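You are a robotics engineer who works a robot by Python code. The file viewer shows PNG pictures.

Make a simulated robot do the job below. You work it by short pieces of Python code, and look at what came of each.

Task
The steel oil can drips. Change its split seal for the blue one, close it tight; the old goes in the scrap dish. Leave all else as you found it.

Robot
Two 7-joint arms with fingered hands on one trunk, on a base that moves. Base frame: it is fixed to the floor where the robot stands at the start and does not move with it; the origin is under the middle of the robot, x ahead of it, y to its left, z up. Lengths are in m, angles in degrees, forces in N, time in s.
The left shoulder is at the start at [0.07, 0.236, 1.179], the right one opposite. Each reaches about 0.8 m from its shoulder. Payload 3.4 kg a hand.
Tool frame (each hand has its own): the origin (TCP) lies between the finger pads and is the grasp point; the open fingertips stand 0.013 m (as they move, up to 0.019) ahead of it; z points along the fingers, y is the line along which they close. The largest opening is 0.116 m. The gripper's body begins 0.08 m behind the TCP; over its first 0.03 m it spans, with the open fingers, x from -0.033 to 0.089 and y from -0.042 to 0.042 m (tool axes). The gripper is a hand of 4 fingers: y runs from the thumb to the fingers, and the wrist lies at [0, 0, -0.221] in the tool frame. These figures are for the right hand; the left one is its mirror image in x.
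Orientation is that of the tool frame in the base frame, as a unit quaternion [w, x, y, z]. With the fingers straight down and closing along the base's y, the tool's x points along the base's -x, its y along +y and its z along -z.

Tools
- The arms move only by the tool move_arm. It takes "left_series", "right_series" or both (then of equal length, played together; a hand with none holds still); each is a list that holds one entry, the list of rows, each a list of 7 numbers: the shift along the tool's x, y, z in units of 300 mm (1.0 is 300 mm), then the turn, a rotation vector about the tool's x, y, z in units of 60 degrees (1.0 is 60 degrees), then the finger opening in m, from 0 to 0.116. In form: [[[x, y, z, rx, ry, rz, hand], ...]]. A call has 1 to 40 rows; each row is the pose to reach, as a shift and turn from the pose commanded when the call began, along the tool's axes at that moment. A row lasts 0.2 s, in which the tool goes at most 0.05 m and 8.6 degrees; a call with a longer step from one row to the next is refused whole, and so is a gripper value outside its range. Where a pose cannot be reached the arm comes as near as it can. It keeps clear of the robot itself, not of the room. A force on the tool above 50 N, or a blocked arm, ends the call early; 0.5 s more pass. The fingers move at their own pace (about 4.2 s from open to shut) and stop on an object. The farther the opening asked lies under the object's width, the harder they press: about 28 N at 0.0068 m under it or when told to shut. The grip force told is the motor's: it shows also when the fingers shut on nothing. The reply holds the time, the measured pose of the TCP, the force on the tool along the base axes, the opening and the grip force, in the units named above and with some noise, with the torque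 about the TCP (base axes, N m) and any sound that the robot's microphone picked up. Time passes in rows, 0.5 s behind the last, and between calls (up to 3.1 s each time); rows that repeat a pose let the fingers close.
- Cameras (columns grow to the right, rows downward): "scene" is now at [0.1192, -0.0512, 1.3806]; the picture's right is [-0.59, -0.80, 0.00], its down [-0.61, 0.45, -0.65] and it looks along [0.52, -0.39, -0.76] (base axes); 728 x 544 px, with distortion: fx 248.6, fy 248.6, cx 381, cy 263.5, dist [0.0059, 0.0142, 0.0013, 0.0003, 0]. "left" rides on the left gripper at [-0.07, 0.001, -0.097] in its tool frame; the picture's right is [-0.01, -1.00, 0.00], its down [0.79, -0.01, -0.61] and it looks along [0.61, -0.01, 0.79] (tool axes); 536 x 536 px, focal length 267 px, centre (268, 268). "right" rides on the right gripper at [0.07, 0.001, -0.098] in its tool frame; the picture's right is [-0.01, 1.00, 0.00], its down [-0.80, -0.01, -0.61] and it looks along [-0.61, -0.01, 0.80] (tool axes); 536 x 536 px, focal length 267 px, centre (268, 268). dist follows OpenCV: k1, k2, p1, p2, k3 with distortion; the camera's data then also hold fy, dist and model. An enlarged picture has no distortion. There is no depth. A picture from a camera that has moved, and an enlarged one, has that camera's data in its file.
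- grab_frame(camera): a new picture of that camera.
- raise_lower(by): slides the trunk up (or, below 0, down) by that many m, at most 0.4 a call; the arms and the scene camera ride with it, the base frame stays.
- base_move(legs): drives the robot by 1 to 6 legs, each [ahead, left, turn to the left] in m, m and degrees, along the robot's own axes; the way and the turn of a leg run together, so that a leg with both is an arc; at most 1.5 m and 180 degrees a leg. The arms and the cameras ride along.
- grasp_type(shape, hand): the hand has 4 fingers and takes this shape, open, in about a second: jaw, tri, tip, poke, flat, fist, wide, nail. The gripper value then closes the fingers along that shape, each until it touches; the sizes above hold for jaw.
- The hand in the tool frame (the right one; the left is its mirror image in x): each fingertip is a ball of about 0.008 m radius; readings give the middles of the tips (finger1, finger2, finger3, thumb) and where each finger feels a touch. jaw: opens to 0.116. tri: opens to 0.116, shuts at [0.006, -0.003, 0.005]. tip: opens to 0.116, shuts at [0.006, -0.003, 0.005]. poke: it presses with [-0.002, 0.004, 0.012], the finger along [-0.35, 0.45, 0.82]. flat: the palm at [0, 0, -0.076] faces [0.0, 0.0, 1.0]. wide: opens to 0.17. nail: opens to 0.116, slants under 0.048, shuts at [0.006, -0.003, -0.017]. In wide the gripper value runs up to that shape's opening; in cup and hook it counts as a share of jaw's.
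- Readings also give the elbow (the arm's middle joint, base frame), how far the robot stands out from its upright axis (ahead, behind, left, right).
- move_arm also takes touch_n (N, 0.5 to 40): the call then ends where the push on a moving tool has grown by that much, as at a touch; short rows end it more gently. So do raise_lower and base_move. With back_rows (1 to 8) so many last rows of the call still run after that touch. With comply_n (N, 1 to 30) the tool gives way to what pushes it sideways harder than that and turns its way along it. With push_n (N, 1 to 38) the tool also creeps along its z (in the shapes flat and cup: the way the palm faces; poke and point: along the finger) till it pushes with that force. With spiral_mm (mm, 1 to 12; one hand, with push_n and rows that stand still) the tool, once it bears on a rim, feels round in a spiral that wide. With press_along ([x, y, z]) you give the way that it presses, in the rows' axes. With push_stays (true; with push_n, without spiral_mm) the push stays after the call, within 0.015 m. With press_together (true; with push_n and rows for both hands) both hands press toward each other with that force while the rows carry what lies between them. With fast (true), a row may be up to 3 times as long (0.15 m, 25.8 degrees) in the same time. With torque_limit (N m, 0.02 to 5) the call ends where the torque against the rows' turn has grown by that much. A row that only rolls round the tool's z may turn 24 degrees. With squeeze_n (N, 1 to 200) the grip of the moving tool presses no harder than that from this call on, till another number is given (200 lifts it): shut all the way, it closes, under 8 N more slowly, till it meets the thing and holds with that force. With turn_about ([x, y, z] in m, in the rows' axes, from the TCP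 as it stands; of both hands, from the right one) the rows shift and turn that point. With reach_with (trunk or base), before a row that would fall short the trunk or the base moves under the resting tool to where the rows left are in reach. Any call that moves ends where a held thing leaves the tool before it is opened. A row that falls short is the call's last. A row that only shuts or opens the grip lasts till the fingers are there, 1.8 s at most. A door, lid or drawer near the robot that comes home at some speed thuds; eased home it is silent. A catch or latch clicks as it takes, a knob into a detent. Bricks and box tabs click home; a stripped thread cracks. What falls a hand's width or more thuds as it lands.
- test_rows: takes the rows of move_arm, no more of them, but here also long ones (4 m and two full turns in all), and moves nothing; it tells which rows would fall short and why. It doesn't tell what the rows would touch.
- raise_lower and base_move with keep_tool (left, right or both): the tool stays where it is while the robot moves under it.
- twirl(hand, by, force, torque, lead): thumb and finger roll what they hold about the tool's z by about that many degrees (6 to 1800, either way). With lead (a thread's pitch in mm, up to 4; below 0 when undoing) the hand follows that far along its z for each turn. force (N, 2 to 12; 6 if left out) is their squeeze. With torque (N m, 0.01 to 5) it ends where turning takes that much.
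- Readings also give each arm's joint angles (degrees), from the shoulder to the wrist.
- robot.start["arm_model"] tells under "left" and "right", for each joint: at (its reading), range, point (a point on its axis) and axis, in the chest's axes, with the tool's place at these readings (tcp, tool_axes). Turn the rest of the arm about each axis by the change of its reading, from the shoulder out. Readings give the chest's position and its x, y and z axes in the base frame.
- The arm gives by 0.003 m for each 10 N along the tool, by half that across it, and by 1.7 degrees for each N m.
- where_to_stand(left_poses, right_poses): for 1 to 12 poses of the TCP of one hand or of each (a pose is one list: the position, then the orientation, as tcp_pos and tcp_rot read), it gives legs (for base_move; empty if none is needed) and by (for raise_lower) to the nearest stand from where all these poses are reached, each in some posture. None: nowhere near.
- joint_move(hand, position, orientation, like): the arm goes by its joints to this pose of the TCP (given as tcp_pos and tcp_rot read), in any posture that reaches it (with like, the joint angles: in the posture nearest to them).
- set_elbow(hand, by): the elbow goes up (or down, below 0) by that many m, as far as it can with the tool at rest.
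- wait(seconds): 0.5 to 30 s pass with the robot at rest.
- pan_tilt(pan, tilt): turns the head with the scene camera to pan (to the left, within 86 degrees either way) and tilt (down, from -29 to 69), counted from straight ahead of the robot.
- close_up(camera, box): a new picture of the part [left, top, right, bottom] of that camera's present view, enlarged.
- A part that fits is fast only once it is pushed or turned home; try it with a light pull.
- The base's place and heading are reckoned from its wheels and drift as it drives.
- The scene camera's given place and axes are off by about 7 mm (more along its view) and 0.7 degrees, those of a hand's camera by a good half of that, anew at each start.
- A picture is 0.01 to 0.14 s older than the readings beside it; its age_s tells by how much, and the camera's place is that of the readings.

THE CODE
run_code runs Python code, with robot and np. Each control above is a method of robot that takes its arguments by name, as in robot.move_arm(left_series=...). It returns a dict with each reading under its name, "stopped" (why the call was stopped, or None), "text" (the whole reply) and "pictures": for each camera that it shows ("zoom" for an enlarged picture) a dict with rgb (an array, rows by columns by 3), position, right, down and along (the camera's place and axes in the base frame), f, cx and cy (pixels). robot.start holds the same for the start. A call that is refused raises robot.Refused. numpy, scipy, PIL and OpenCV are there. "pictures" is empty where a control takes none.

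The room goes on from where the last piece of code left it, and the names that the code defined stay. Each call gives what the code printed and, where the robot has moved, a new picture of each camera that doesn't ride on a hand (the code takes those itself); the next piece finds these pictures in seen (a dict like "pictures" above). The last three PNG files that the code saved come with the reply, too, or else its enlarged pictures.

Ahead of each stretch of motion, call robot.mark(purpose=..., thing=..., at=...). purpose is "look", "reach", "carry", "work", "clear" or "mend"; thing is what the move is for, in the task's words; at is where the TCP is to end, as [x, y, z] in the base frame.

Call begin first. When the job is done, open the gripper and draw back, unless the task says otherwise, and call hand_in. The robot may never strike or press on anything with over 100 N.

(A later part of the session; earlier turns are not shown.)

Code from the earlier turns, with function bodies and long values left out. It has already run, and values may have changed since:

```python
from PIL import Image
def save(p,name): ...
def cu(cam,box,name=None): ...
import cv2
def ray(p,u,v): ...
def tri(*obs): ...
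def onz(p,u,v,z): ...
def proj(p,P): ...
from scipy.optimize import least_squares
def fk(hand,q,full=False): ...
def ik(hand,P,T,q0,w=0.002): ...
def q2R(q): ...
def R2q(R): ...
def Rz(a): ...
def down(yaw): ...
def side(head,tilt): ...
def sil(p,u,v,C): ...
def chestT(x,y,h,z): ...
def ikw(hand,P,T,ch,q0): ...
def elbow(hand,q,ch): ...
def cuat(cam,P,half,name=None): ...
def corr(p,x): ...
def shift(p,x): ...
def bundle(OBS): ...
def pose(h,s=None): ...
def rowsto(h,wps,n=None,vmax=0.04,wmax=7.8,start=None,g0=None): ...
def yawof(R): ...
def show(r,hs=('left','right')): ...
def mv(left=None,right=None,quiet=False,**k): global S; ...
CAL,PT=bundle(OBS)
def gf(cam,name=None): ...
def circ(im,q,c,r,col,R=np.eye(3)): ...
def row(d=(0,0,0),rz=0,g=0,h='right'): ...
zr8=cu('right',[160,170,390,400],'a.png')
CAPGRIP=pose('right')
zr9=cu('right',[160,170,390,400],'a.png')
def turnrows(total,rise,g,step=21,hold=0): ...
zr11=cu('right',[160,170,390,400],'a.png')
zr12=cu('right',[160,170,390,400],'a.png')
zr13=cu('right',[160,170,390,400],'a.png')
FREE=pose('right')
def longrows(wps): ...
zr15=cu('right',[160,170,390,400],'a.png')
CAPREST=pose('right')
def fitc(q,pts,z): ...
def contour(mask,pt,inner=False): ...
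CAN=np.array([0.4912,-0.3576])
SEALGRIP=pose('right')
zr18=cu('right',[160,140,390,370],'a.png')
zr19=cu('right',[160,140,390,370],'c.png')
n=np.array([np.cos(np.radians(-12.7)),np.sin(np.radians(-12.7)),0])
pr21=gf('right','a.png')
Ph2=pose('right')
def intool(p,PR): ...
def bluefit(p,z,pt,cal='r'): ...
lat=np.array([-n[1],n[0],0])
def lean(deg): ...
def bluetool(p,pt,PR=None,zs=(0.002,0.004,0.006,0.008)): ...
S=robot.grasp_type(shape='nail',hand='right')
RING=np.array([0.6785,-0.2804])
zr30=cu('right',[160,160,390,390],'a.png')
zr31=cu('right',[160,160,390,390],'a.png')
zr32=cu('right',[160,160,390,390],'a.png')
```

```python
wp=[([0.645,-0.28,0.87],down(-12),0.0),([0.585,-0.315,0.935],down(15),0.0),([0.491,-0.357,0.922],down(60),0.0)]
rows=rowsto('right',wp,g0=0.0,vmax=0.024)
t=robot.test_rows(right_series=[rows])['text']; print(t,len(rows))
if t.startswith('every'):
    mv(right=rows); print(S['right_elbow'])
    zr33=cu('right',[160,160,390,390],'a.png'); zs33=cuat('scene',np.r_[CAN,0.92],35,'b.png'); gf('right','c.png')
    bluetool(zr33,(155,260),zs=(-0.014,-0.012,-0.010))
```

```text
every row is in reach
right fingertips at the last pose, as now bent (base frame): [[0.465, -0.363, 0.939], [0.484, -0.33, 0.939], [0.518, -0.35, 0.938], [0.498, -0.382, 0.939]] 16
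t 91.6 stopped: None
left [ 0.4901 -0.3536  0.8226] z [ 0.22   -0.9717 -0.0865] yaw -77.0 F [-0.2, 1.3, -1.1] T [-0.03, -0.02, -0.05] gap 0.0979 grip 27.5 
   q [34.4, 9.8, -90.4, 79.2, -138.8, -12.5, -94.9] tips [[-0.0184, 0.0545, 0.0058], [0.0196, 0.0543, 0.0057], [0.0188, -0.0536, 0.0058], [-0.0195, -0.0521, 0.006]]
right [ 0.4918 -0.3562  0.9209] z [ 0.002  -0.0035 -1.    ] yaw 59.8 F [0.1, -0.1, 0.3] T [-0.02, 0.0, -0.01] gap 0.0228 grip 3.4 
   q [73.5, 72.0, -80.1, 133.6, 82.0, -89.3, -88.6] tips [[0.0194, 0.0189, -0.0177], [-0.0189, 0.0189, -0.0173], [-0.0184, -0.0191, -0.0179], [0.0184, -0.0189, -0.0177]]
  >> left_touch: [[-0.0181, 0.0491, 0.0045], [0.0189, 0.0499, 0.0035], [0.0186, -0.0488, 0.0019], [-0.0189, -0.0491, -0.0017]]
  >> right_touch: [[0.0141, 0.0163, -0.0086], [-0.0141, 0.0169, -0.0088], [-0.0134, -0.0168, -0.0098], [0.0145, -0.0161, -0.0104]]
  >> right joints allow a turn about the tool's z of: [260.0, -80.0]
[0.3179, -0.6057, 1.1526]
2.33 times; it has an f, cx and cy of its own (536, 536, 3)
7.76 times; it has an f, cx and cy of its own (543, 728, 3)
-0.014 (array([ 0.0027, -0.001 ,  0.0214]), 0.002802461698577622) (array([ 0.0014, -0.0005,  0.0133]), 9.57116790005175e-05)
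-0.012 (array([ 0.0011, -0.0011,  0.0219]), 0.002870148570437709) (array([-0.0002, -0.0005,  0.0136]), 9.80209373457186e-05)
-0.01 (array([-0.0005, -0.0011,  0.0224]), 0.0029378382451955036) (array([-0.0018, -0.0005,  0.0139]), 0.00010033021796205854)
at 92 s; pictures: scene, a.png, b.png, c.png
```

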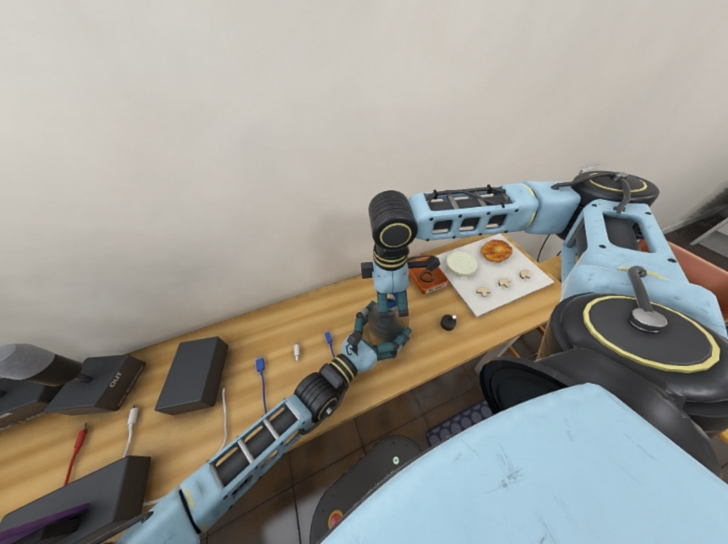

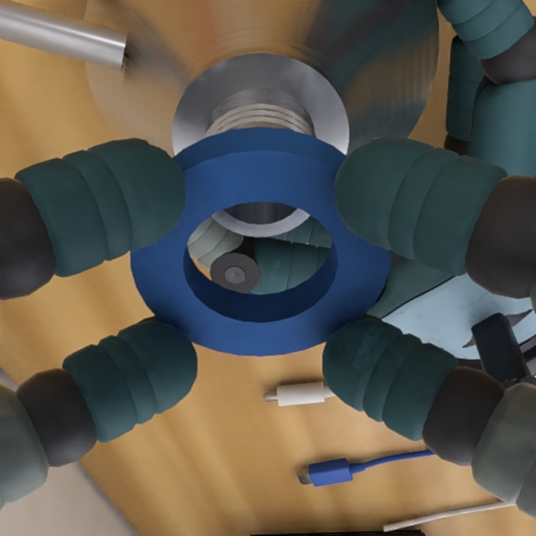

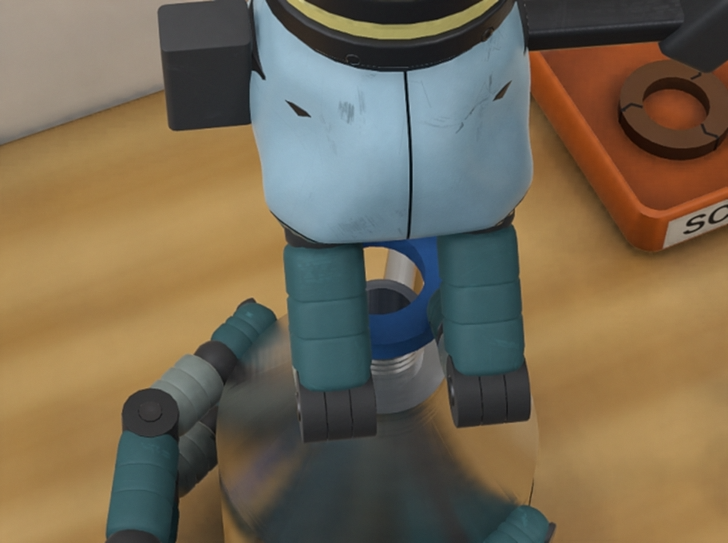

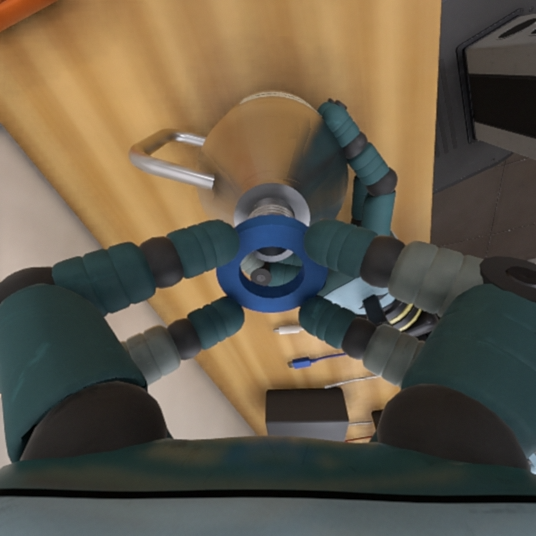

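```python
from scipy.ndimage import map_coordinates, gaussian_filter
def edgepts(p,q,c,z,r,a0,a1,w=6,N=60):
    im=gaussian_filter(np.array(p['rgb']).astype(float),(0.8,0.8,0)); out=[]
    for a in np.radians(np.linspace(a0,a1,N)):
        X=lambda a:proj(q,np.array([c[0]+r*np.cos(a),c[1]+r*np.sin(a),z]))
        u=X(a); t=X(a+.01)-u; nn=np.array([t[1],-t[0]])/np.linalg.norm(t); s=np.arange(-w,w+.01,.25)
        pts=u+s[:,None]*nn; v=np.stack([map_coordinates(im[...,k],[pts[:,1],pts[:,0]],order=1) for k in range(3)],1)
        g=np.linalg.norm(v[4:]-v[:-4],axis=1); out.append(pts[2+np.argmax(g)])
    return np.array(out)
def rigid(p):
    # hand camera in the tool frame, free of reading noise
    q=dict(p); q.update(RIG); return q
L=[intool(corr(p,CAL['r']),PR) for p,PR in [(zr18,SEALGRIP),(zr8,CAPGRIP),(zr13,FREE),(zr15,CAPREST),(zr33,pose('right')),(pr21,Ph2)]]
RIG={k:np.mean([l[k] for l in L],0) for k in('position','right','down','along')}; print(RIG)
zr34=cu('right',[205,175,345,315],'a.png')
q=rigid(zr34); q33=rigid(zr33)
im=np.array(zr34['rgb']).copy()
def fitrep(name,p,q,c,z,r,a0,a1,zs,im=None,w=6):
    e=edgepts(p,q,c,z,r,a0,a1,w)
    if im is not None:
        for u,v in e: cv2.circle(im,(int(round(u)),int(round(v))),1,(255,0,0),-1)
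    for zz in zs:
        x,sd=fitc(q,e,zz); print(name,zz,np.round(x*1000,2),round(sd*1000,2))
    return e
x,_=fitc(q33,[(173,130),(349,130),(261,53),(200,75)],0.031); print(x)
ef=fitrep('flange',zr34,q,x[:2],0.031,x[2],-88,88,(0.029,0.031,0.033),im)
er=fitrep('ring',zr34,q,(0,-0.001),-0.012,0.0136,0,360,(-0.014,-0.012),im,8)
es=fitrep('top',zr34,q,x[:2],0.011,0.0125,130,230,(0.009,0.011,0.013),im,8)
Image.fromarray(im).save('b.png')
q18=rigid(zr18); x,_=fitc(q18,[(193,305),(341,305),(267,249),(267,364)],-0.012)
fitrep('top18',zr18,q18,x[:2],-0.012,x[2],0,360,(-0.014,-0.012),None,3)
q19=rigid(zr19); x,_=fitc(q19,[(186,145),(340,142),(263,88)],0.041)
fitrep('flange19',zr19,q19,x[:2],0.041,x[2],-70,70,(0.039,0.041),None,3)
x,_=fitc(q19,[(189,270),(332,270),(260,214),(260,330)],-0.0005)
fitrep('oldring19',zr19,q19,x[:2],-0.0005,x[2],0,360,(-0.002,0),None,3);
```

```text
{'position': array([ 0.0687, -0.0011, -0.0972]), 'right': array([-0.0085,  0.9999,  0.0089]), 'down': array([-0.7952, -0.0014, -0.6063]), 'along': array([-0.6062, -0.0122,  0.7952])}
3.83 times; it has an f, cx and cy of its own (536, 536, 3)
[ 0.0031 -0.0007  0.02  ]
flange 0.029 [ 3.99 -0.86 19.82] 0.03
flange 0.031 [ 2.96 -0.85 20.13] 0.03
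flange 0.033 [ 1.94 -0.85 20.45] 0.03
ring -0.014 [ 2.1  -0.96 13.22] 0.18
ring -0.012 [ 0.49 -0.96 13.53] 0.19
top 0.009 [ 3.97 -0.91 12.27] 0.04
top 0.011 [ 2.75 -0.91 12.5 ] 0.04
top 0.013 [ 1.53 -0.91 12.73] 0.04
top18 -0.014 [ 2.94  0.13 12.46] 0.05
top18 -0.012 [ 1.36  0.16 12.76] 0.05
flange19 0.039 [ 3.6  -0.35 19.4 ] 0.12
flange19 0.041 [ 2.64 -0.34 19.68] 0.12
oldring19 -0.002 [ 1.36 -1.05 13.41] 0.08
oldring19 0 [-0.05 -1.05 13.69] 0.08
at 92 s; pictures: a.png, b.png
```

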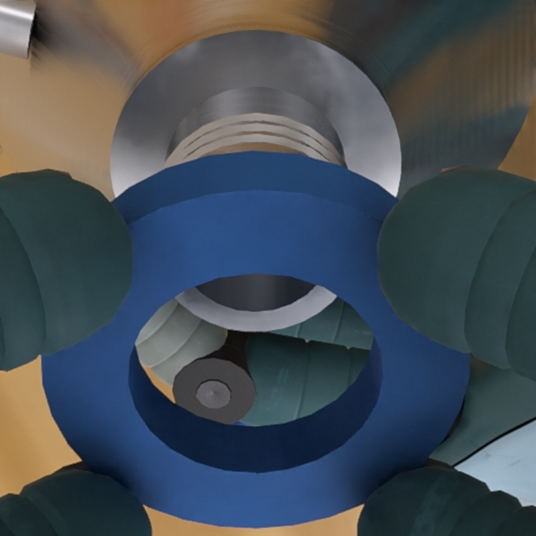

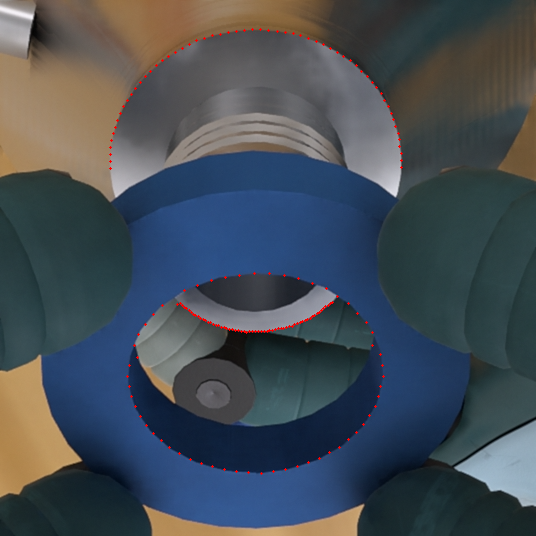

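```python
zs34=cuat('scene',np.r_[CAN,0.915],16,'a.png')
qs=intool(corr(zs34,CAL['s']),pose('right'))
im=np.array(zs34['rgb']).copy()
circ(im,qs,[0.0005,-0.001,-0.012],0.0135,(255,0,0)); circ(im,qs,[0.0005,-0.001,-0.012],0.0224,(255,0,0)); circ(im,qs,[0.0028,-0.001,0.011],0.0125,(0,255,0)); circ(im,qs,[0.0028,-0.001,0.031],0.0201,(0,255,0))
Image.fromarray(im).save('b.png')
```

```text
15.82 times; it has an f, cx and cy of its own (543, 728, 3)
at 92 s; pictures: a.png, b.png
```

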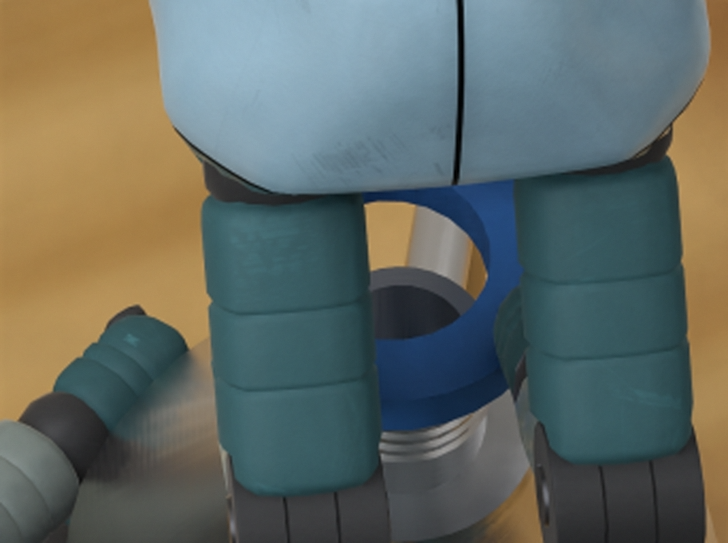

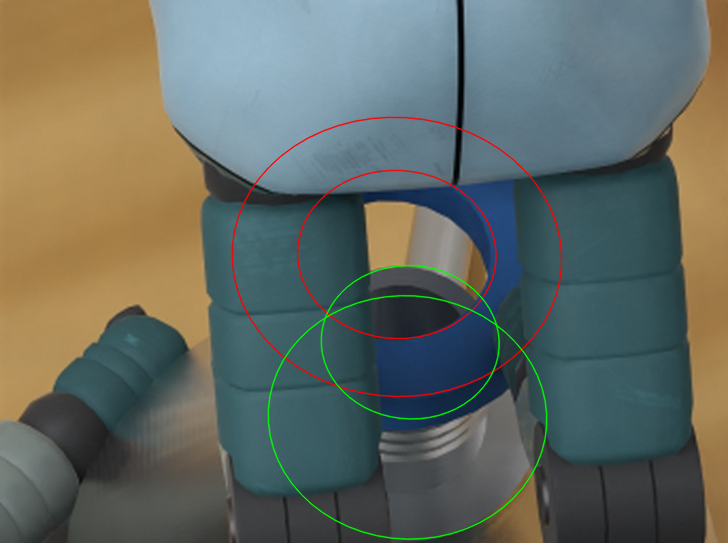

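```python
def fitfix(q,pts,z,r):
    X=np.array([onz(q,u,v,z)[:2] for u,v in pts]); s=least_squares(lambda x:np.linalg.norm(X-x,axis=1)-r,[0.,0.],loss='soft_l1',f_scale=1e-4); return np.round(s.x*1000,2),round(np.std(s.fun)*1000,2)
def arc(p,q,c,z,r,cond,w):
    e=edgepts(p,q,c,z,r,0,360,w,240); return np.array([x for x in e if cond(*x)])
im=np.array(zs34['rgb']).copy()
e1=arc(zs34,qs,(-0.0004,-0.001),-0.012,0.0135,lambda u,v:u>382 and v>215,5)
e2=arc(zs34,qs,(0.0012,-0.001),0.011,0.0125,lambda u,v:375<u<472 and v<300,6)
e3=arc(zs34,qs,(0.0012,-0.001),0.031,0.0201,lambda u,v:395<u<525 and v>470,7)
for e in (e1,e2,e3):
    for u,v in e: cv2.circle(im,(int(round(u)),int(round(v))),1,(255,0,0),-1)
Image.fromarray(im).save('b.png')
print(fitfix(qs,e1,-0.012,0.0135),fitc(qs,e1,-0.012)); print(fitfix(qs,e2,0.011,0.0125)); print(fitfix(qs,e3,0.031,0.0201))
```

```text
(array([-0.27, -0.92]), np.float64(0.17)) (array([-0.0003, -0.0009,  0.0135]), 0.00016719002608224796)
(array([ 1.63, -0.93]), np.float64(0.05))
(array([ 1.45, -0.63]), np.float64(0.15))
at 92 s; pictures: b.png
```

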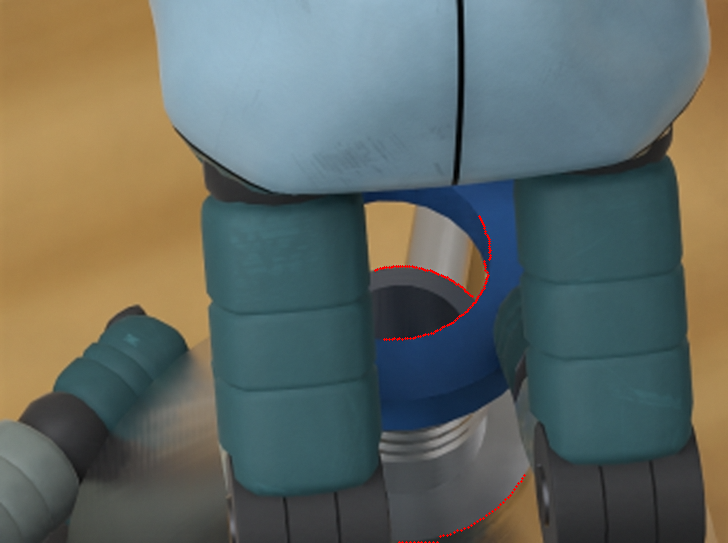

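```python
def trow(x,y,z,g,rz=0): return [x/0.3,y/0.3,z/0.3,0,0,rz/60,g]
mv(right=[trow(0.002*a,0,z,0.0) for a,z in [(0.3,0.002),(0.7,0.005),(1,0.008),(1,0.0105),(1,0.012)]])
zr35=cu('right',[205,175,345,315]); zs35=cuat('scene',np.r_[CAN,0.915],16)
q=rigid(zr35); im=np.array(zr35['rgb']).copy()
ef=fitrep('flange',zr35,q,(0.001,-0.0009),0.019,0.0201,-60,60,(0.017,0.019,0.021),im,10)
er=fitrep('ring',zr35,q,(0,-0.001),-0.012,0.0136,0,360,(-0.012,),im,8)
es=fitrep('top',zr35,q,(0.0008,-0.0009),-0.001,0.0125,110,250,(-0.003,-0.001,0.001),im,9)
Image.fromarray(im).save('a.png')
qs=intool(corr(zs35,CAL['s']),pose('right')); im=np.array(zs35['rgb']).copy()
circ(im,qs,[-0.0003,-0.001,-0.012],0.0135,(255,0,0)); circ(im,qs,[-0.0003,-0.001,-0.001],0.0125,(0,255,0))
Image.fromarray(im).save('b.png')
```

```text
t 93.0 stopped: None
left [ 0.4901 -0.3536  0.8225] z [ 0.22   -0.9717 -0.0865] yaw -77.0 F [-0.4, 0.4, 0.1] T [-0.08, -0.1, -0.01] gap 0.0979 grip 27.8 
   q [34.4, 9.8, -90.3, 79.2, -138.8, -12.5, -94.9] tips [[-0.0184, 0.0545, 0.0058], [0.0196, 0.0543, 0.0057], [0.0188, -0.0536, 0.0058], [-0.0195, -0.0521, 0.006]]
right [ 0.49   -0.3583  0.9089] z [-0.0007 -0.0027 -1.    ] yaw 60.0 F [0.3, -0.4, -0.7] T [-0.01, -0.01, -0.01] gap 0.0229 grip 3.2 
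   q [71.9, 72.3, -81.1, 133.4, 80.1, -87.8, -88.8] tips [[0.0194, 0.0189, -0.0177], [-0.019, 0.0198, -0.0184], [-0.0184, -0.0191, -0.0179], [0.0184, -0.0189, -0.0177]]
  >> left_touch: [[-0.0191, 0.0503, 0.004], [0.0187, 0.05, 0.0037], [0.0193, -0.0486, 0.0017], [-0.0186, -0.049, -0.0014]]
  >> right_touch: [[0.0141, 0.0173, -0.0083], [-0.0144, 0.0175, -0.0092], [-0.0139, -0.0175, -0.0086], [0.0138, -0.0173, -0.0093]]
  >> right joints allow a turn about the tool's z of: [260.0, -80.0]
3.83 times; it has an f, cx and cy of its own (536, 536, 3)
15.82 times; it has an f, cx and cy of its own (543, 728, 3)
flange 0.017 [ 1.86 -1.22 19.78] 0.03
flange 0.019 [ 0.69 -1.22 20.12] 0.03
flange 0.021 [-0.48 -1.23 20.47] 0.03
ring -0.012 [ 0.49 -1.08 13.53] 0.13
top -0.003 [ 1.84 -1.24 12.29] 0.24
top -0.001 [ 0.42 -1.25 12.55] 0.24
top 0.001 [-1.   -1.25 12.82] 0.25
at 93 s; pictures: scene, a.png, b.png
```

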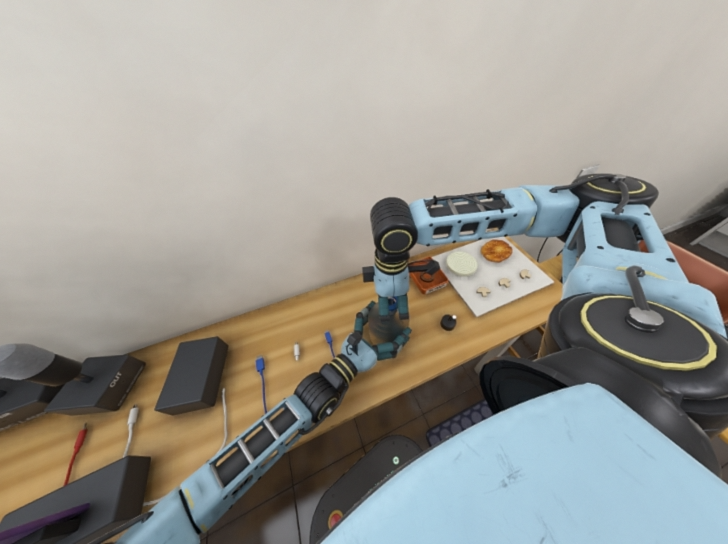

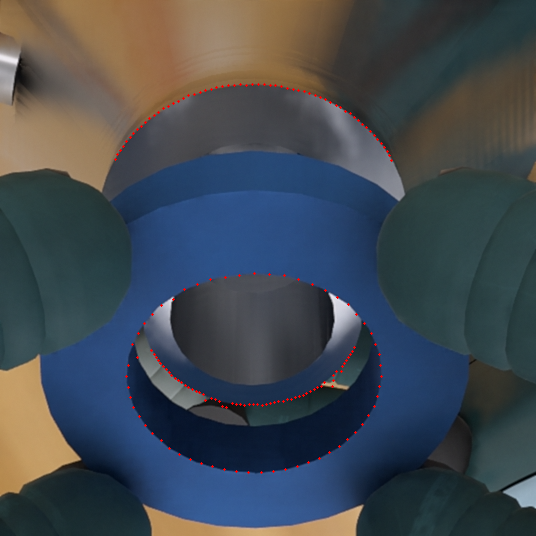

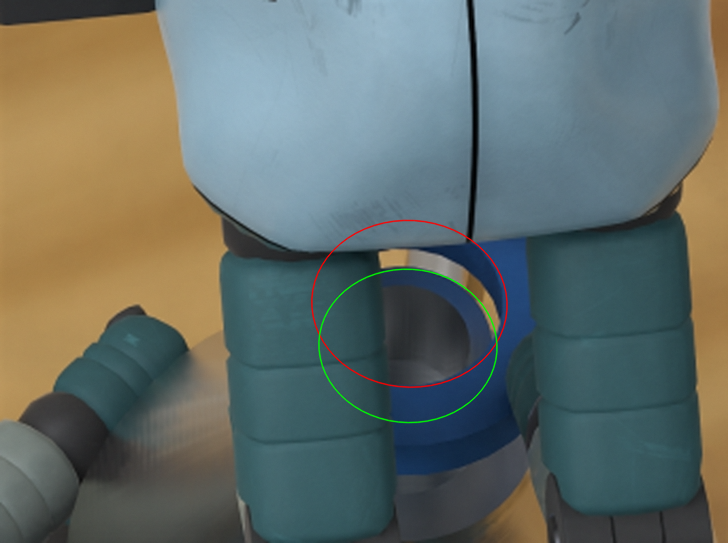

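```python
ALIGN=pose('right')
mv(right=[trow(0,0,z,0.0) for z in [0.002,0.004,0.006,0.009,0.012,0.015,0.018,0.020,0.0215,0.0225,0.0235,0.0245]],touch_n=2.5)
zr36=cu('right',[205,175,345,315],'a.png'); zl36=cu('left',[90,0,410,320],'b.png')
```

```text
t 95.5 stopped: None
left [ 0.4901 -0.3536  0.8225] z [ 0.223  -0.9711 -0.0854] yaw -77.5 F [-0.3, 0.9, 0.1] T [-0.08, -0.07, -0.02] gap 0.0979 grip 28.1 
   q [34.3, 9.9, -90.2, 79.4, -138.8, -12.3, -95.0] tips [[-0.0184, 0.0545, 0.0058], [0.0196, 0.0543, 0.0057], [0.0188, -0.0536, 0.0058], [-0.0195, -0.0521, 0.006]]
right [ 0.4909 -0.3582  0.8861] z [-0.0007 -0.0027 -1.    ] yaw 60.0 F [0.1, 0.8, 2.1] T [-0.01, -0.02, 0.03] gap 0.0229 grip 3.0 
   q [72.7, 71.8, -86.5, 132.4, 77.0, -84.2, -88.6] tips [[0.0194, 0.0189, -0.0177], [-0.019, 0.0198, -0.0184], [-0.019, -0.0203, -0.0175], [0.0184, -0.0189, -0.0177]]
  >> left_touch: [[-0.0189, 0.0499, 0.004], [0.0189, 0.0507, 0.004], [0.0188, -0.0497, 0.0024], [-0.0193, -0.049, -0.0015]]
  >> right_touch: [[0.014, 0.016, -0.0094], [-0.0146, 0.0167, -0.0083], [-0.0139, -0.0169, -0.0085], [0.0134, -0.017, -0.0088]]
  >> right joints allow a turn about the tool's z of: [260.0, -80.0]
3.83 times; it has an f, cx and cy of its own (536, 536, 3)
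1.68 times; it has an f, cx and cy of its own (536, 536, 3)
at 96 s; pictures: scene, a.png, b.png
```

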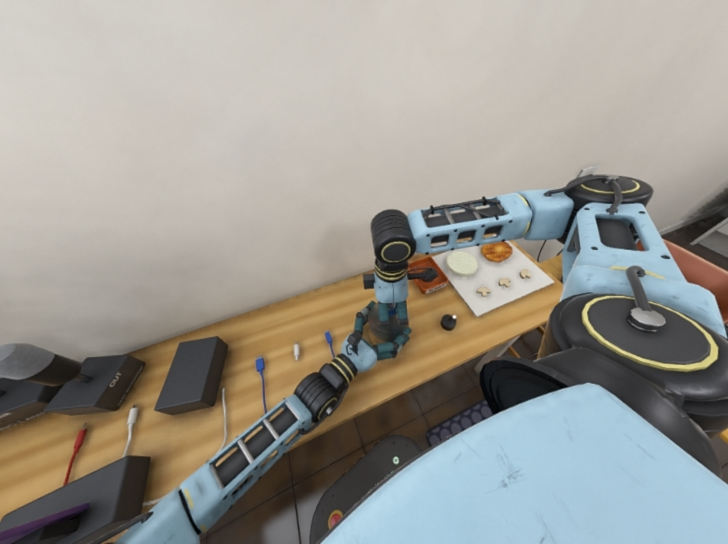

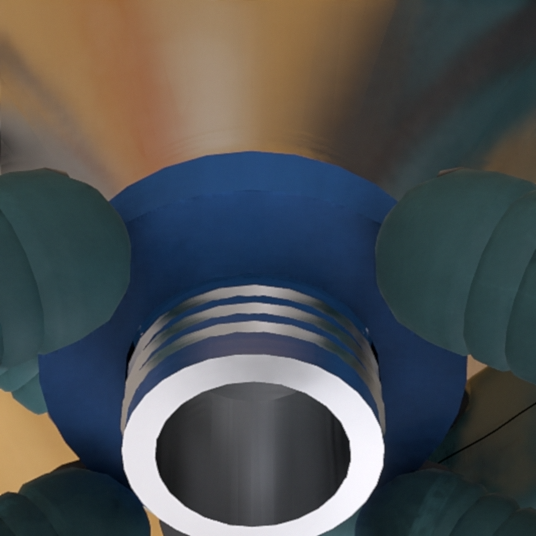

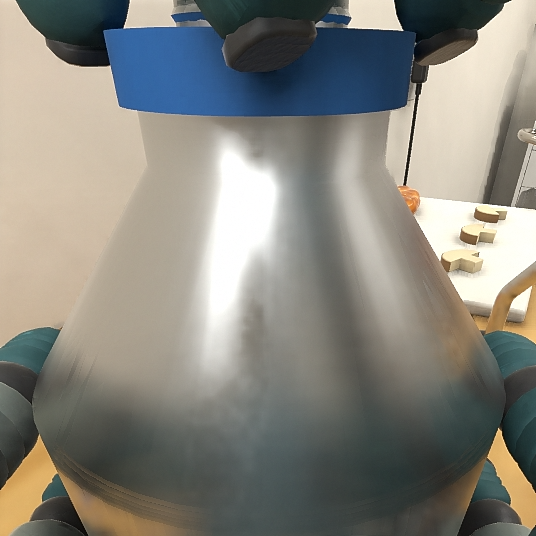

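```python
robot.mark(purpose='clear',thing='blue seal',at=[0.47,-0.40,0.945])
rows=[[0,0,0,0,0,0,0.04]]+rowsto('right',[([0.491,-0.358,0.915],down(60),0.046),([0.47,-0.40,0.945],down(70),0.055)],g0=0.04,vmax=0.02)
mv(right=rows,quiet=True); print(S['stopped'])
robot.mark(purpose='reach',thing='cap of the oil can',at=[0.414,-0.503,0.777])
S=robot.grasp_type(shape='jaw',hand='right'); show(S)
zl37=cu('left',[90,0,410,320],'a.png'); zs37=cuat('scene',[0.46,-0.42,0.85],45,'b.png'); pr37=gf('right','c.png')
for y in (100,115,125,135):
    rows=rowsto('right',[([0.414,-0.503,0.87],down(y),0.06),([0.414,-0.503,0.777],down(y),0.05),([0.414,-0.503,0.90],down(y),0.05),([0.491,-0.357,0.95],down(138),0.05),([0.491,-0.357,0.92],down(138),0.05)])
    print(y,robot.test_rows(right_series=[rows])['text'].split('\n')[0])
```

```text
None
t 98.8 stopped: None
left [ 0.49   -0.3537  0.8226] z [ 0.22   -0.9717 -0.0865] yaw -77.0 F [-1.4, 0.8, -0.3] T [-0.06, -0.05, 0.0] gap 0.0979 grip 28.2 
   q [34.4, 9.9, -90.2, 79.4, -138.8, -12.3, -94.9] tips [[-0.0184, 0.0545, 0.0058], [0.0196, 0.0543, 0.0057], [0.0188, -0.0536, 0.0058], [-0.0195, -0.0521, 0.006]]
right [ 0.4693 -0.3977  0.9435] z [ 0.0011 -0.0016 -1.    ] yaw 70.0 F [-0.9, 0.0, 0.4] T [0.04, 0.01, 0.02] gap 0.1161 grip 0.0 
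   q [77.3, 84.7, -79.8, 138.3, 87.1, -89.2, -106.4] tips [[0.0187, 0.0651, 0.0044], [-0.0187, 0.0651, 0.0048], [-0.0192, -0.0648, 0.0053], [0.0188, -0.0665, 0.004]]
  >> left_touch: [[-0.0185, 0.0503, 0.0047], [0.0193, 0.0499, 0.0036], [0.0191, -0.0492, 0.0018], [-0.0191, -0.0494, -0.0012]]
1.68 times; it has an f, cx and cy of its own (536, 536, 3)
6.04 times; it has an f, cx and cy of its own (543, 728, 3)
100 every row is in reach
115 right hand would fall short: row 15, 16 (row 15: joint 7 at its end (1 is at the shoulder); short by 0.023 m and 1.0 degrees; another posture of the arm reaches the last pose; with reach_with the robot looks for a place from which the rows are in reach)
125 right hand would fall short: row 9, 10, 15, 16, 17, 18, 19, 20 (row 9: joint 7 at its end (1 is at the shoulder); short by 0.014 m and 7.0 degrees; another posture of the arm reaches the last pose; with reach_with the robot looks for a place from which the rows are in reach)
135 right hand would fall short: row 9, 10, 11, 12, 13, 14, 15, 16, 17, 18, 19, 20, 21 (row 9: joint 7 at its end (1 is at the shoulder); short by 0.012 m and 6.0 degrees; another posture of the arm reaches the last pose; with reach_with the robot looks for a place from which the rows are in reach)
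at 99 s; pictures: scene, a.png, b.png, c.png
```

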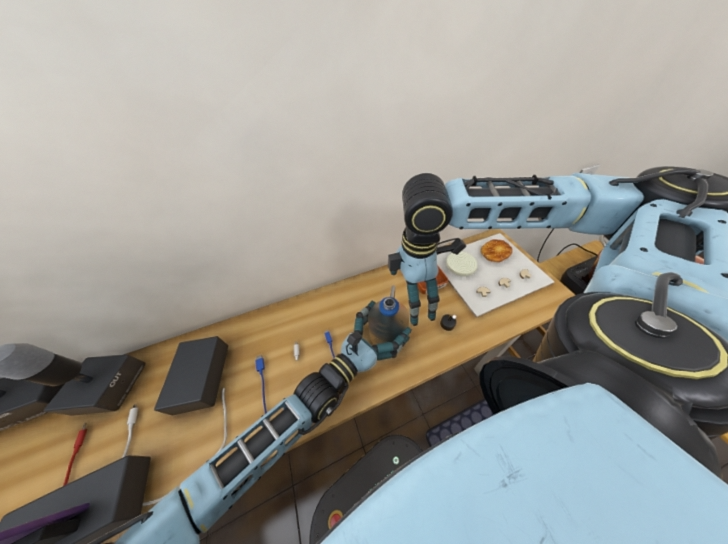

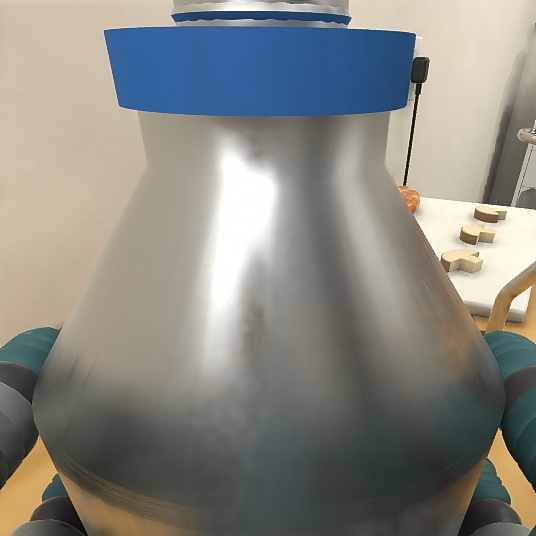

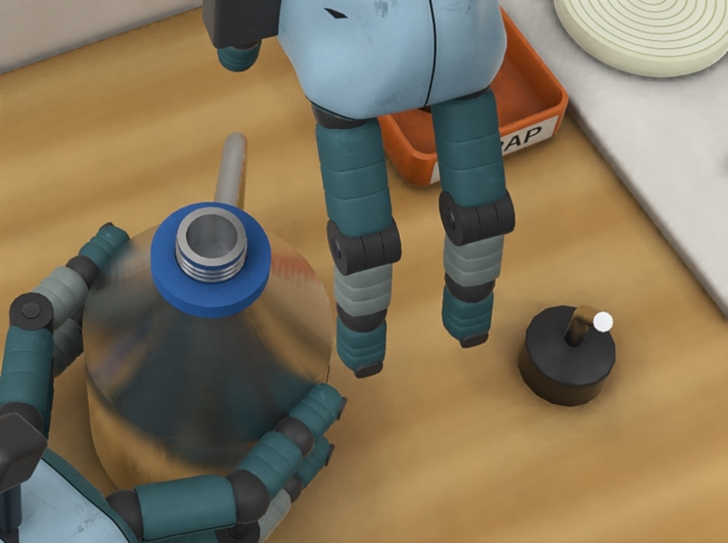

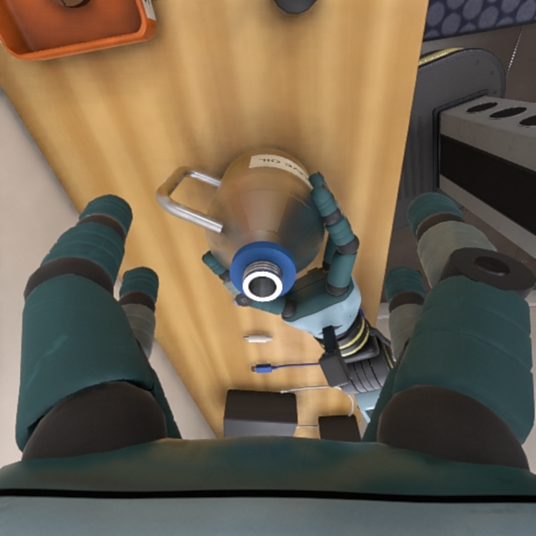

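```python
CP=CAPREST[0][:2]
rows=rowsto('right',[(np.r_[CP,0.87],down(100),0.065),(np.r_[CP,0.80],down(100),0.05)],vmax=0.022)
t=robot.test_rows(right_series=[rows])['text']; print(t,len(rows))
if t.startswith('every'):
    mv(right=rows); print(S['right_elbow'])
    zr38=cu('right',[160,120,390,350]); q=corr(zr38,CAL['r']); im=np.array(zr38['rgb']).copy()
    circ(im,q,np.r_[CP,0.779],0.0195,(0,255,0)); circ(im,q,np.r_[CP,0.7615],0.0195,(255,255,0)); Image.fromarray(im).save('a.png')
    q=corr(zr15,CAL['r']); im=np.array(zr15['rgb']).copy()
    circ(im,q,np.r_[CP,0.779],0.0195,(0,255,0)); circ(im,q,np.r_[CP,0.7615],0.0195,(255,255,0)); Image.fromarray(im).save('b.png')
```

```text
every row is in reach
right fingertips at the last pose, as now bent (base frame): [[0.353, -0.534, 0.795], [0.347, -0.497, 0.795], [0.475, -0.474, 0.795], [0.482, -0.512, 0.795]] 12
t 101.9 stopped: None
left [ 0.4901 -0.3536  0.8226] z [ 0.2219 -0.9714 -0.0845] yaw -76.8 F [0.2, 0.6, -0.1] T [-0.07, -0.08, 0.02] gap 0.0978 grip 27.6 
   q [34.4, 9.9, -90.3, 79.4, -138.8, -12.4, -94.9] tips [[-0.0184, 0.0545, 0.0058], [0.0196, 0.0543, 0.0057], [0.0188, -0.0536, 0.0058], [-0.0195, -0.0521, 0.006]]
right [ 0.4142 -0.5058  0.7996] z [-0.0018  0.0041 -1.    ] yaw 100.0 F [-0.1, -0.3, -1.2] T [-0.01, 0.02, 0.0] gap 0.0499 grip 0.0 
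   q [59.3, 100.8, -96.2, 130.3, 69.2, -59.1, -155.0] tips [[0.0197, 0.0323, 0.0046], [-0.0195, 0.0341, 0.0048], [-0.0185, -0.0331, 0.0051], [0.0193, -0.0328, 0.0048]]
  >> left_touch: [[-0.0185, 0.0495, 0.0039], [0.019, 0.0497, 0.0035], [0.0189, -0.0498, 0.0019], [-0.019, -0.0488, -0.0006]]
  >> right joints allow a turn about the tool's z of: [330.0, -10.0]
[0.1892, -0.6298, 1.1876]
2.33 times; it has an f, cx and cy of its own (536, 536, 3)
at 102 s; pictures: scene, a.png, b.png
```

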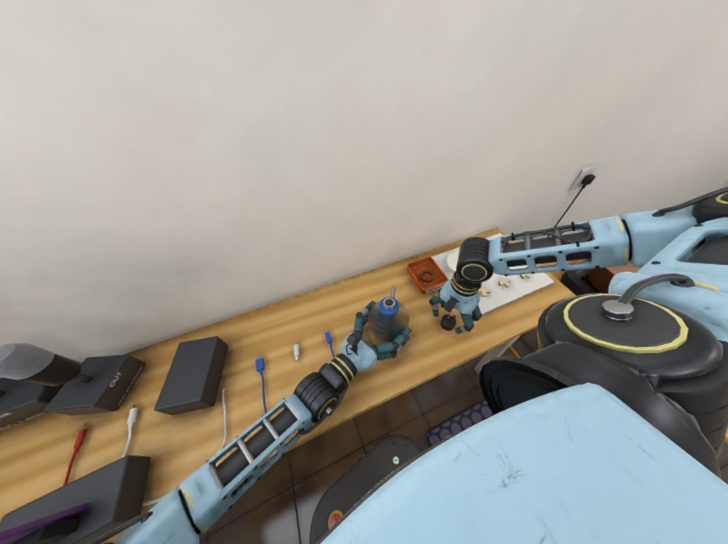

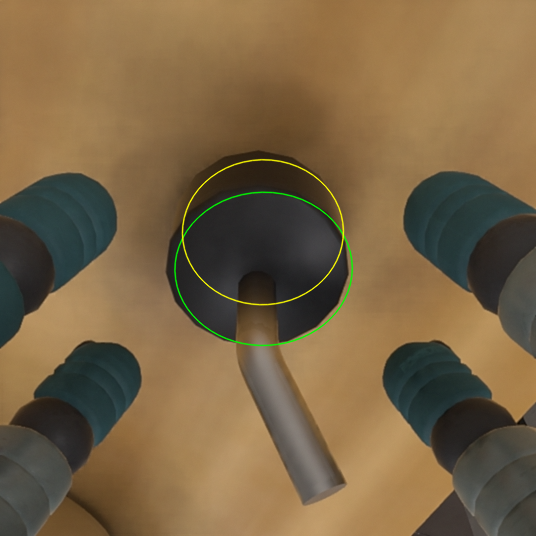

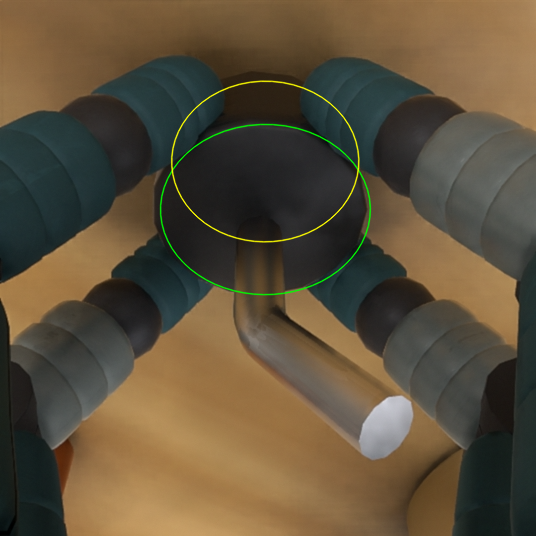

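```python
rows=rowsto('right',[(np.r_[CP+[0.0003,0],0.7763],down(100),0.036)],vmax=0.008)
rows+=[rows[-1][:6]+[0.008]]*2
mv(right=rows,squeeze_n=20,quiet=True); show(S,('right',))
zr39=cu('right',[160,170,390,400],'a.png')
if S['stopped'] is None and 0.014<S['right_finger_gap']<0.026 and S['right_gripper_force']>15:
    robot.mark(purpose='carry',thing='cap of the oil can',at=[0.491,-0.357,0.921])
    rows=rowsto('right',[(np.r_[CP,0.87],down(100),0.008),([0.445,-0.45,0.95],down(102),0.008),([0.4908,-0.3575,0.942],down(122),0.008)],g0=0.008,vmax=0.03)
    t=robot.test_rows(right_series=[rows])['text']; print(t,len(rows))
    if t.startswith('every'):
        mv(right=rows); print(S['right_elbow'])
        zr40=cu('right',[160,120,390,350],'b.png'); zs40=cuat('scene',np.r_[CAN,0.92],22,'c.png')
```

```text
t 104.4 stopped: None
right [ 0.4143 -0.5009  0.7764] z [ 0.0028  0.0002 -1.    ] yaw 100.0 F [0.0, 0.2, 0.0] T [0.0, 0.02, -0.01] gap 0.0211 grip 19.9 
   q [57.0, 97.3, -98.1, 127.7, 65.2, -55.9, -152.0] tips [[0.0199, 0.0145, 0.0034], [-0.0188, 0.0149, 0.0025], [-0.0191, -0.0145, 0.0034], [0.0201, -0.016, 0.0036]]
  >> left_mean force: [-0.86, 0.3, 0.0]
  >> left_touch: [[-0.0188, 0.0504, 0.0049], [0.0191, 0.05, 0.004], [0.0188, -0.0483, 0.0021], [-0.0192, -0.0492, -0.0009]]
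  >> right_mean force: [-0.02, -0.02, -0.21]
  >> right_touch: [[0.0155, 0.0112, 0.0026], [-0.0148, 0.0109, 0.0028], [-0.0154, -0.0116, 0.0031], [0.0171, -0.0125, 0.0041]]
  >> right joints allow a turn about the tool's z of: [320.0, -20.0]
2.33 times; it has an f, cx and cy of its own (536, 536, 3)
every row is in reach
right fingertips at the last pose, as now bent (base frame): [[0.488, -0.382, 0.939], [0.468, -0.35, 0.939], [0.493, -0.334, 0.939], [0.515, -0.367, 0.939]] 12
t 107.4 stopped: None
left [ 0.4901 -0.3537  0.8226] z [ 0.2219 -0.9714 -0.0845] yaw -76.8 F [-0.2, -0.1, 0.2] T [-0.05, -0.06, 0.0] gap 0.0978 grip 27.9 
   q [34.4, 9.7, -90.5, 78.9, -138.9, -12.7, -94.9] tips [[-0.0184, 0.0545, 0.0058], [0.0196, 0.0543, 0.0057], [0.0188, -0.0536, 0.0058], [-0.0195, -0.0521, 0.006]]
right [ 0.4894 -0.3573  0.9421] z [-0.0064 -0.0033 -1.    ] yaw 121.8 F [0.5, 0.2, 0.7] T [0.0, -0.03, 0.01] gap 0.021 grip 20.3 
   q [75.7, 72.4, -78.4, 133.9, 85.6, -91.9, -150.7] tips [[0.0199, 0.0145, 0.0034], [-0.0188, 0.0149, 0.0025], [-0.0191, -0.0145, 0.0034], [0.0183, -0.0162, 0.0035]]
  >> left_touch: [[-0.019, 0.0501, 0.0041], [0.0192, 0.0505, 0.0045], [0.0191, -0.0492, 0.0019], [-0.0187, -0.0492, -0.001]]
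  >> right_touch: [[0.0152, 0.0116, 0.0028], [-0.0157, 0.0112, 0.0029], [-0.0151, -0.0126, 0.0028], [0.0163, -0.0122, 0.0037]]
  >> right joints allow a turn about the tool's z of: [320.0, -20.0]
[0.3169, -0.6064, 1.1581]
2.33 times; it has an f, cx and cy of its own (536, 536, 3)
12.35 times; it has an f, cx and cy of its own (543, 728, 3)
at 107 s; pictures: scene, a.png, b.png, c.png
```

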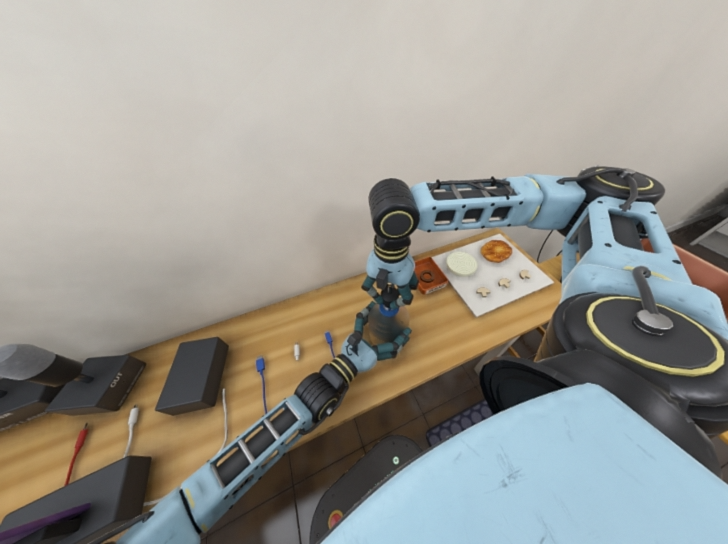

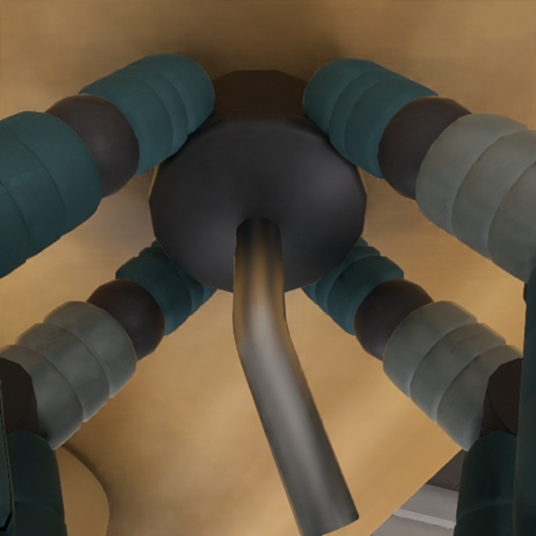

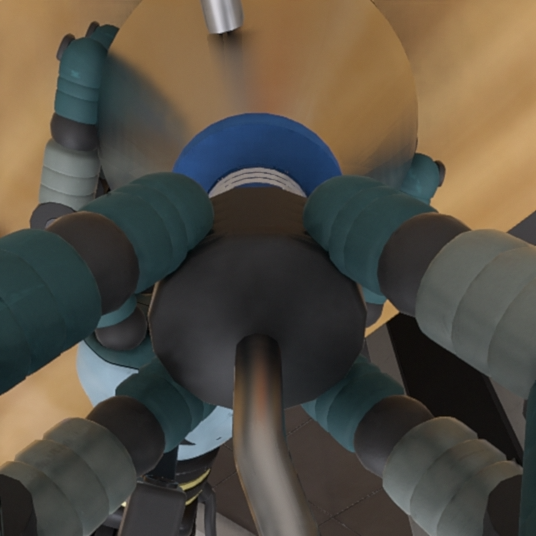

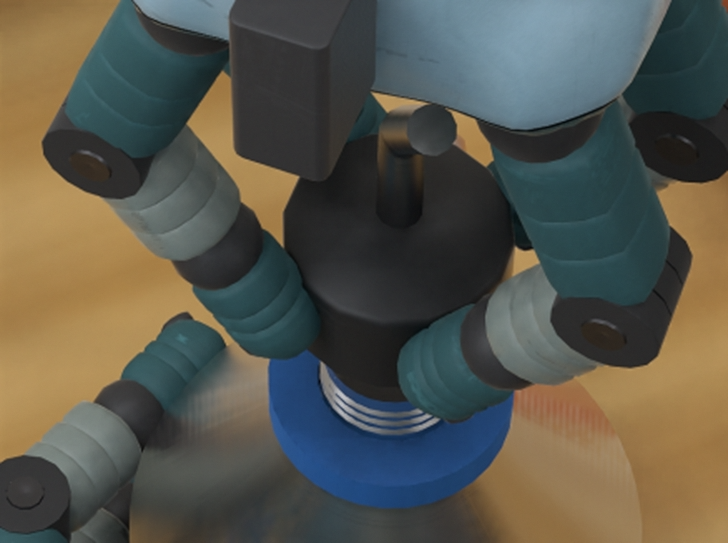

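```python
im=np.array(zr40['rgb']).copy()
e=fitrep('now',zr40,rigid(zr40),(0.001,-0.0012),0.052,0.0227,-70,70,(0.050,0.052,0.054),im,5); print(fitfix(rigid(zr40),e,0.052,0.0227))
Image.fromarray(im).save('a.png')
for nm,p,z in [('13',zr13,0.0315),('12',zr12,0.030),('11',zr11,0.0263),('9',zr9,0.024)]:
    e=edgepts(p,rigid(p),(0.001,-0.0012),z,0.0227,-32,32,4); print(nm,fitfix(rigid(p),e,z,0.0227))
qs=intool(corr(zs40,CAL['s']),pose('right')); im=np.array(zs40['rgb']).copy()
circ(im,qs,[0,0,-0.003],0.02,(255,0,0)); circ(im,qs,[0,0,0.0155],0.02,(255,0,0)); circ(im,qs,[0,0,0.052],0.0225,(0,255,0))
Image.fromarray(im).save('b.png')
```

```text
now 0.05 [ 1.86 -1.83 22.34] 0.05
now 0.052 [ 0.95 -1.84 22.65] 0.05
now 0.054 [ 0.04 -1.85 22.95] 0.05
(array([ 0.89, -1.84]), np.float64(0.05))
13 (array([ 0.55, -0.8 ]), np.float64(0.08))
12 (array([ 0.38, -1.13]), np.float64(0.09))
11 (array([ 0.87, -0.87]), np.float64(0.09))
9 (array([ 0.86, -1.51]), np.float64(0.21))
at 107 s; pictures: a.png, b.png
```

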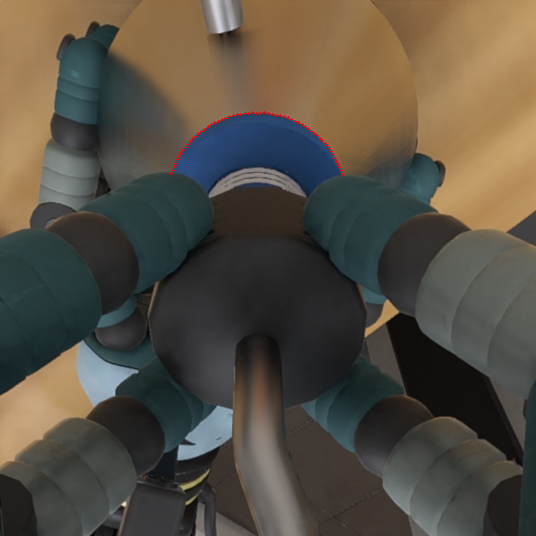

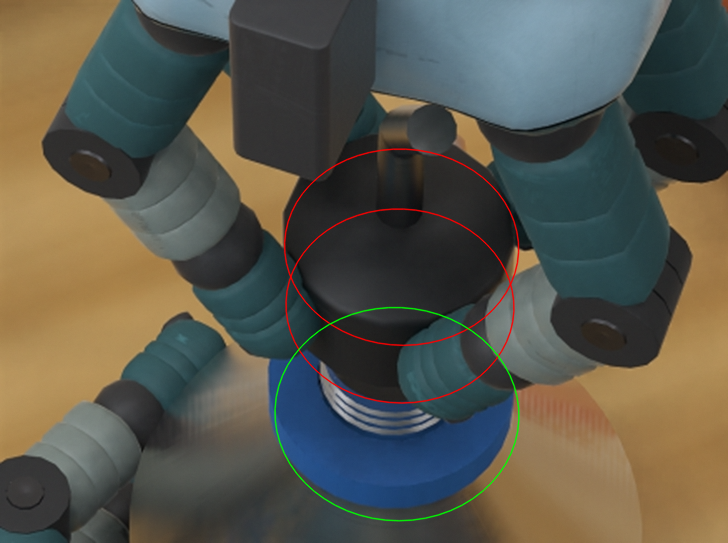

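```python
zsq=[0.004,0.008,0.012,0.0145,0.0165,0.018]+list(np.arange(0.019,0.0271,0.001))
mv(right=[trow(0.0003,-0.0005,z,0.008) for z in zsq],touch_n=4)
zr41=cu('right',[160,170,390,400],'a.png'); zl41=cu('left',[140,0,360,220],'b.png'); zs41=cuat('scene',np.r_[CAN,0.92],22,'c.png')
```

```text
t 109.7 stopped: stopped in row 9 (right hand): the force on the tool changed by as much as was asked; the commanded pose now lies on the row's line, as far along as the tool got
left [ 0.4902 -0.3539  0.8226] z [ 0.2219 -0.9714 -0.0845] yaw -76.8 F [0.2, -0.5, 0.1] T [-0.05, -0.09, 0.02] gap 0.0978 grip 27.9 
   q [34.4, 9.7, -90.5, 78.9, -138.9, -12.7, -94.8] tips [[-0.0184, 0.0545, 0.0058], [0.0196, 0.0543, 0.0057], [0.0188, -0.0536, 0.0058], [-0.0195, -0.0521, 0.006]]
right [ 0.4918 -0.3588  0.9242] z [-0.0045  0.0002 -1.    ] yaw 121.8 F [0.1, 0.1, 1.0] T [0.06, -0.02, -0.04] gap 0.0211 grip 20.2 
   q [73.5, 72.4, -79.7, 133.4, 82.8, -89.7, -151.1] tips [[0.0199, 0.0145, 0.0034], [-0.0188, 0.0149, 0.0025], [-0.0191, -0.0145, 0.0034], [0.0183, -0.0162, 0.0035]]
  >> left_touch: [[-0.0188, 0.0501, 0.0044], [0.0195, 0.05, 0.0039], [0.0192, -0.0494, 0.0025], [-0.0193, -0.0488, -0.0015]]
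  >> right_touch: [[0.0147, 0.0119, 0.0037], [-0.0163, 0.0104, 0.0028], [-0.0151, -0.0122, 0.0034], [0.0158, -0.0125, 0.0036]]
  >> right joints allow a turn about the tool's z of: [320.0, -20.0]
  >> stopped in row 9 (right hand): the force on the tool changed by as much as was asked; the commanded pose now lies on the row's line, as far along as the tool got
2.33 times; it has an f, cx and cy of its own (536, 536, 3)
2.44 times; it has an f, cx and cy of its own (536, 536, 3)
12.35 times; it has an f, cx and cy of its own (543, 728, 3)
at 110 s; pictures: scene, a.png, b.png, c.png
```

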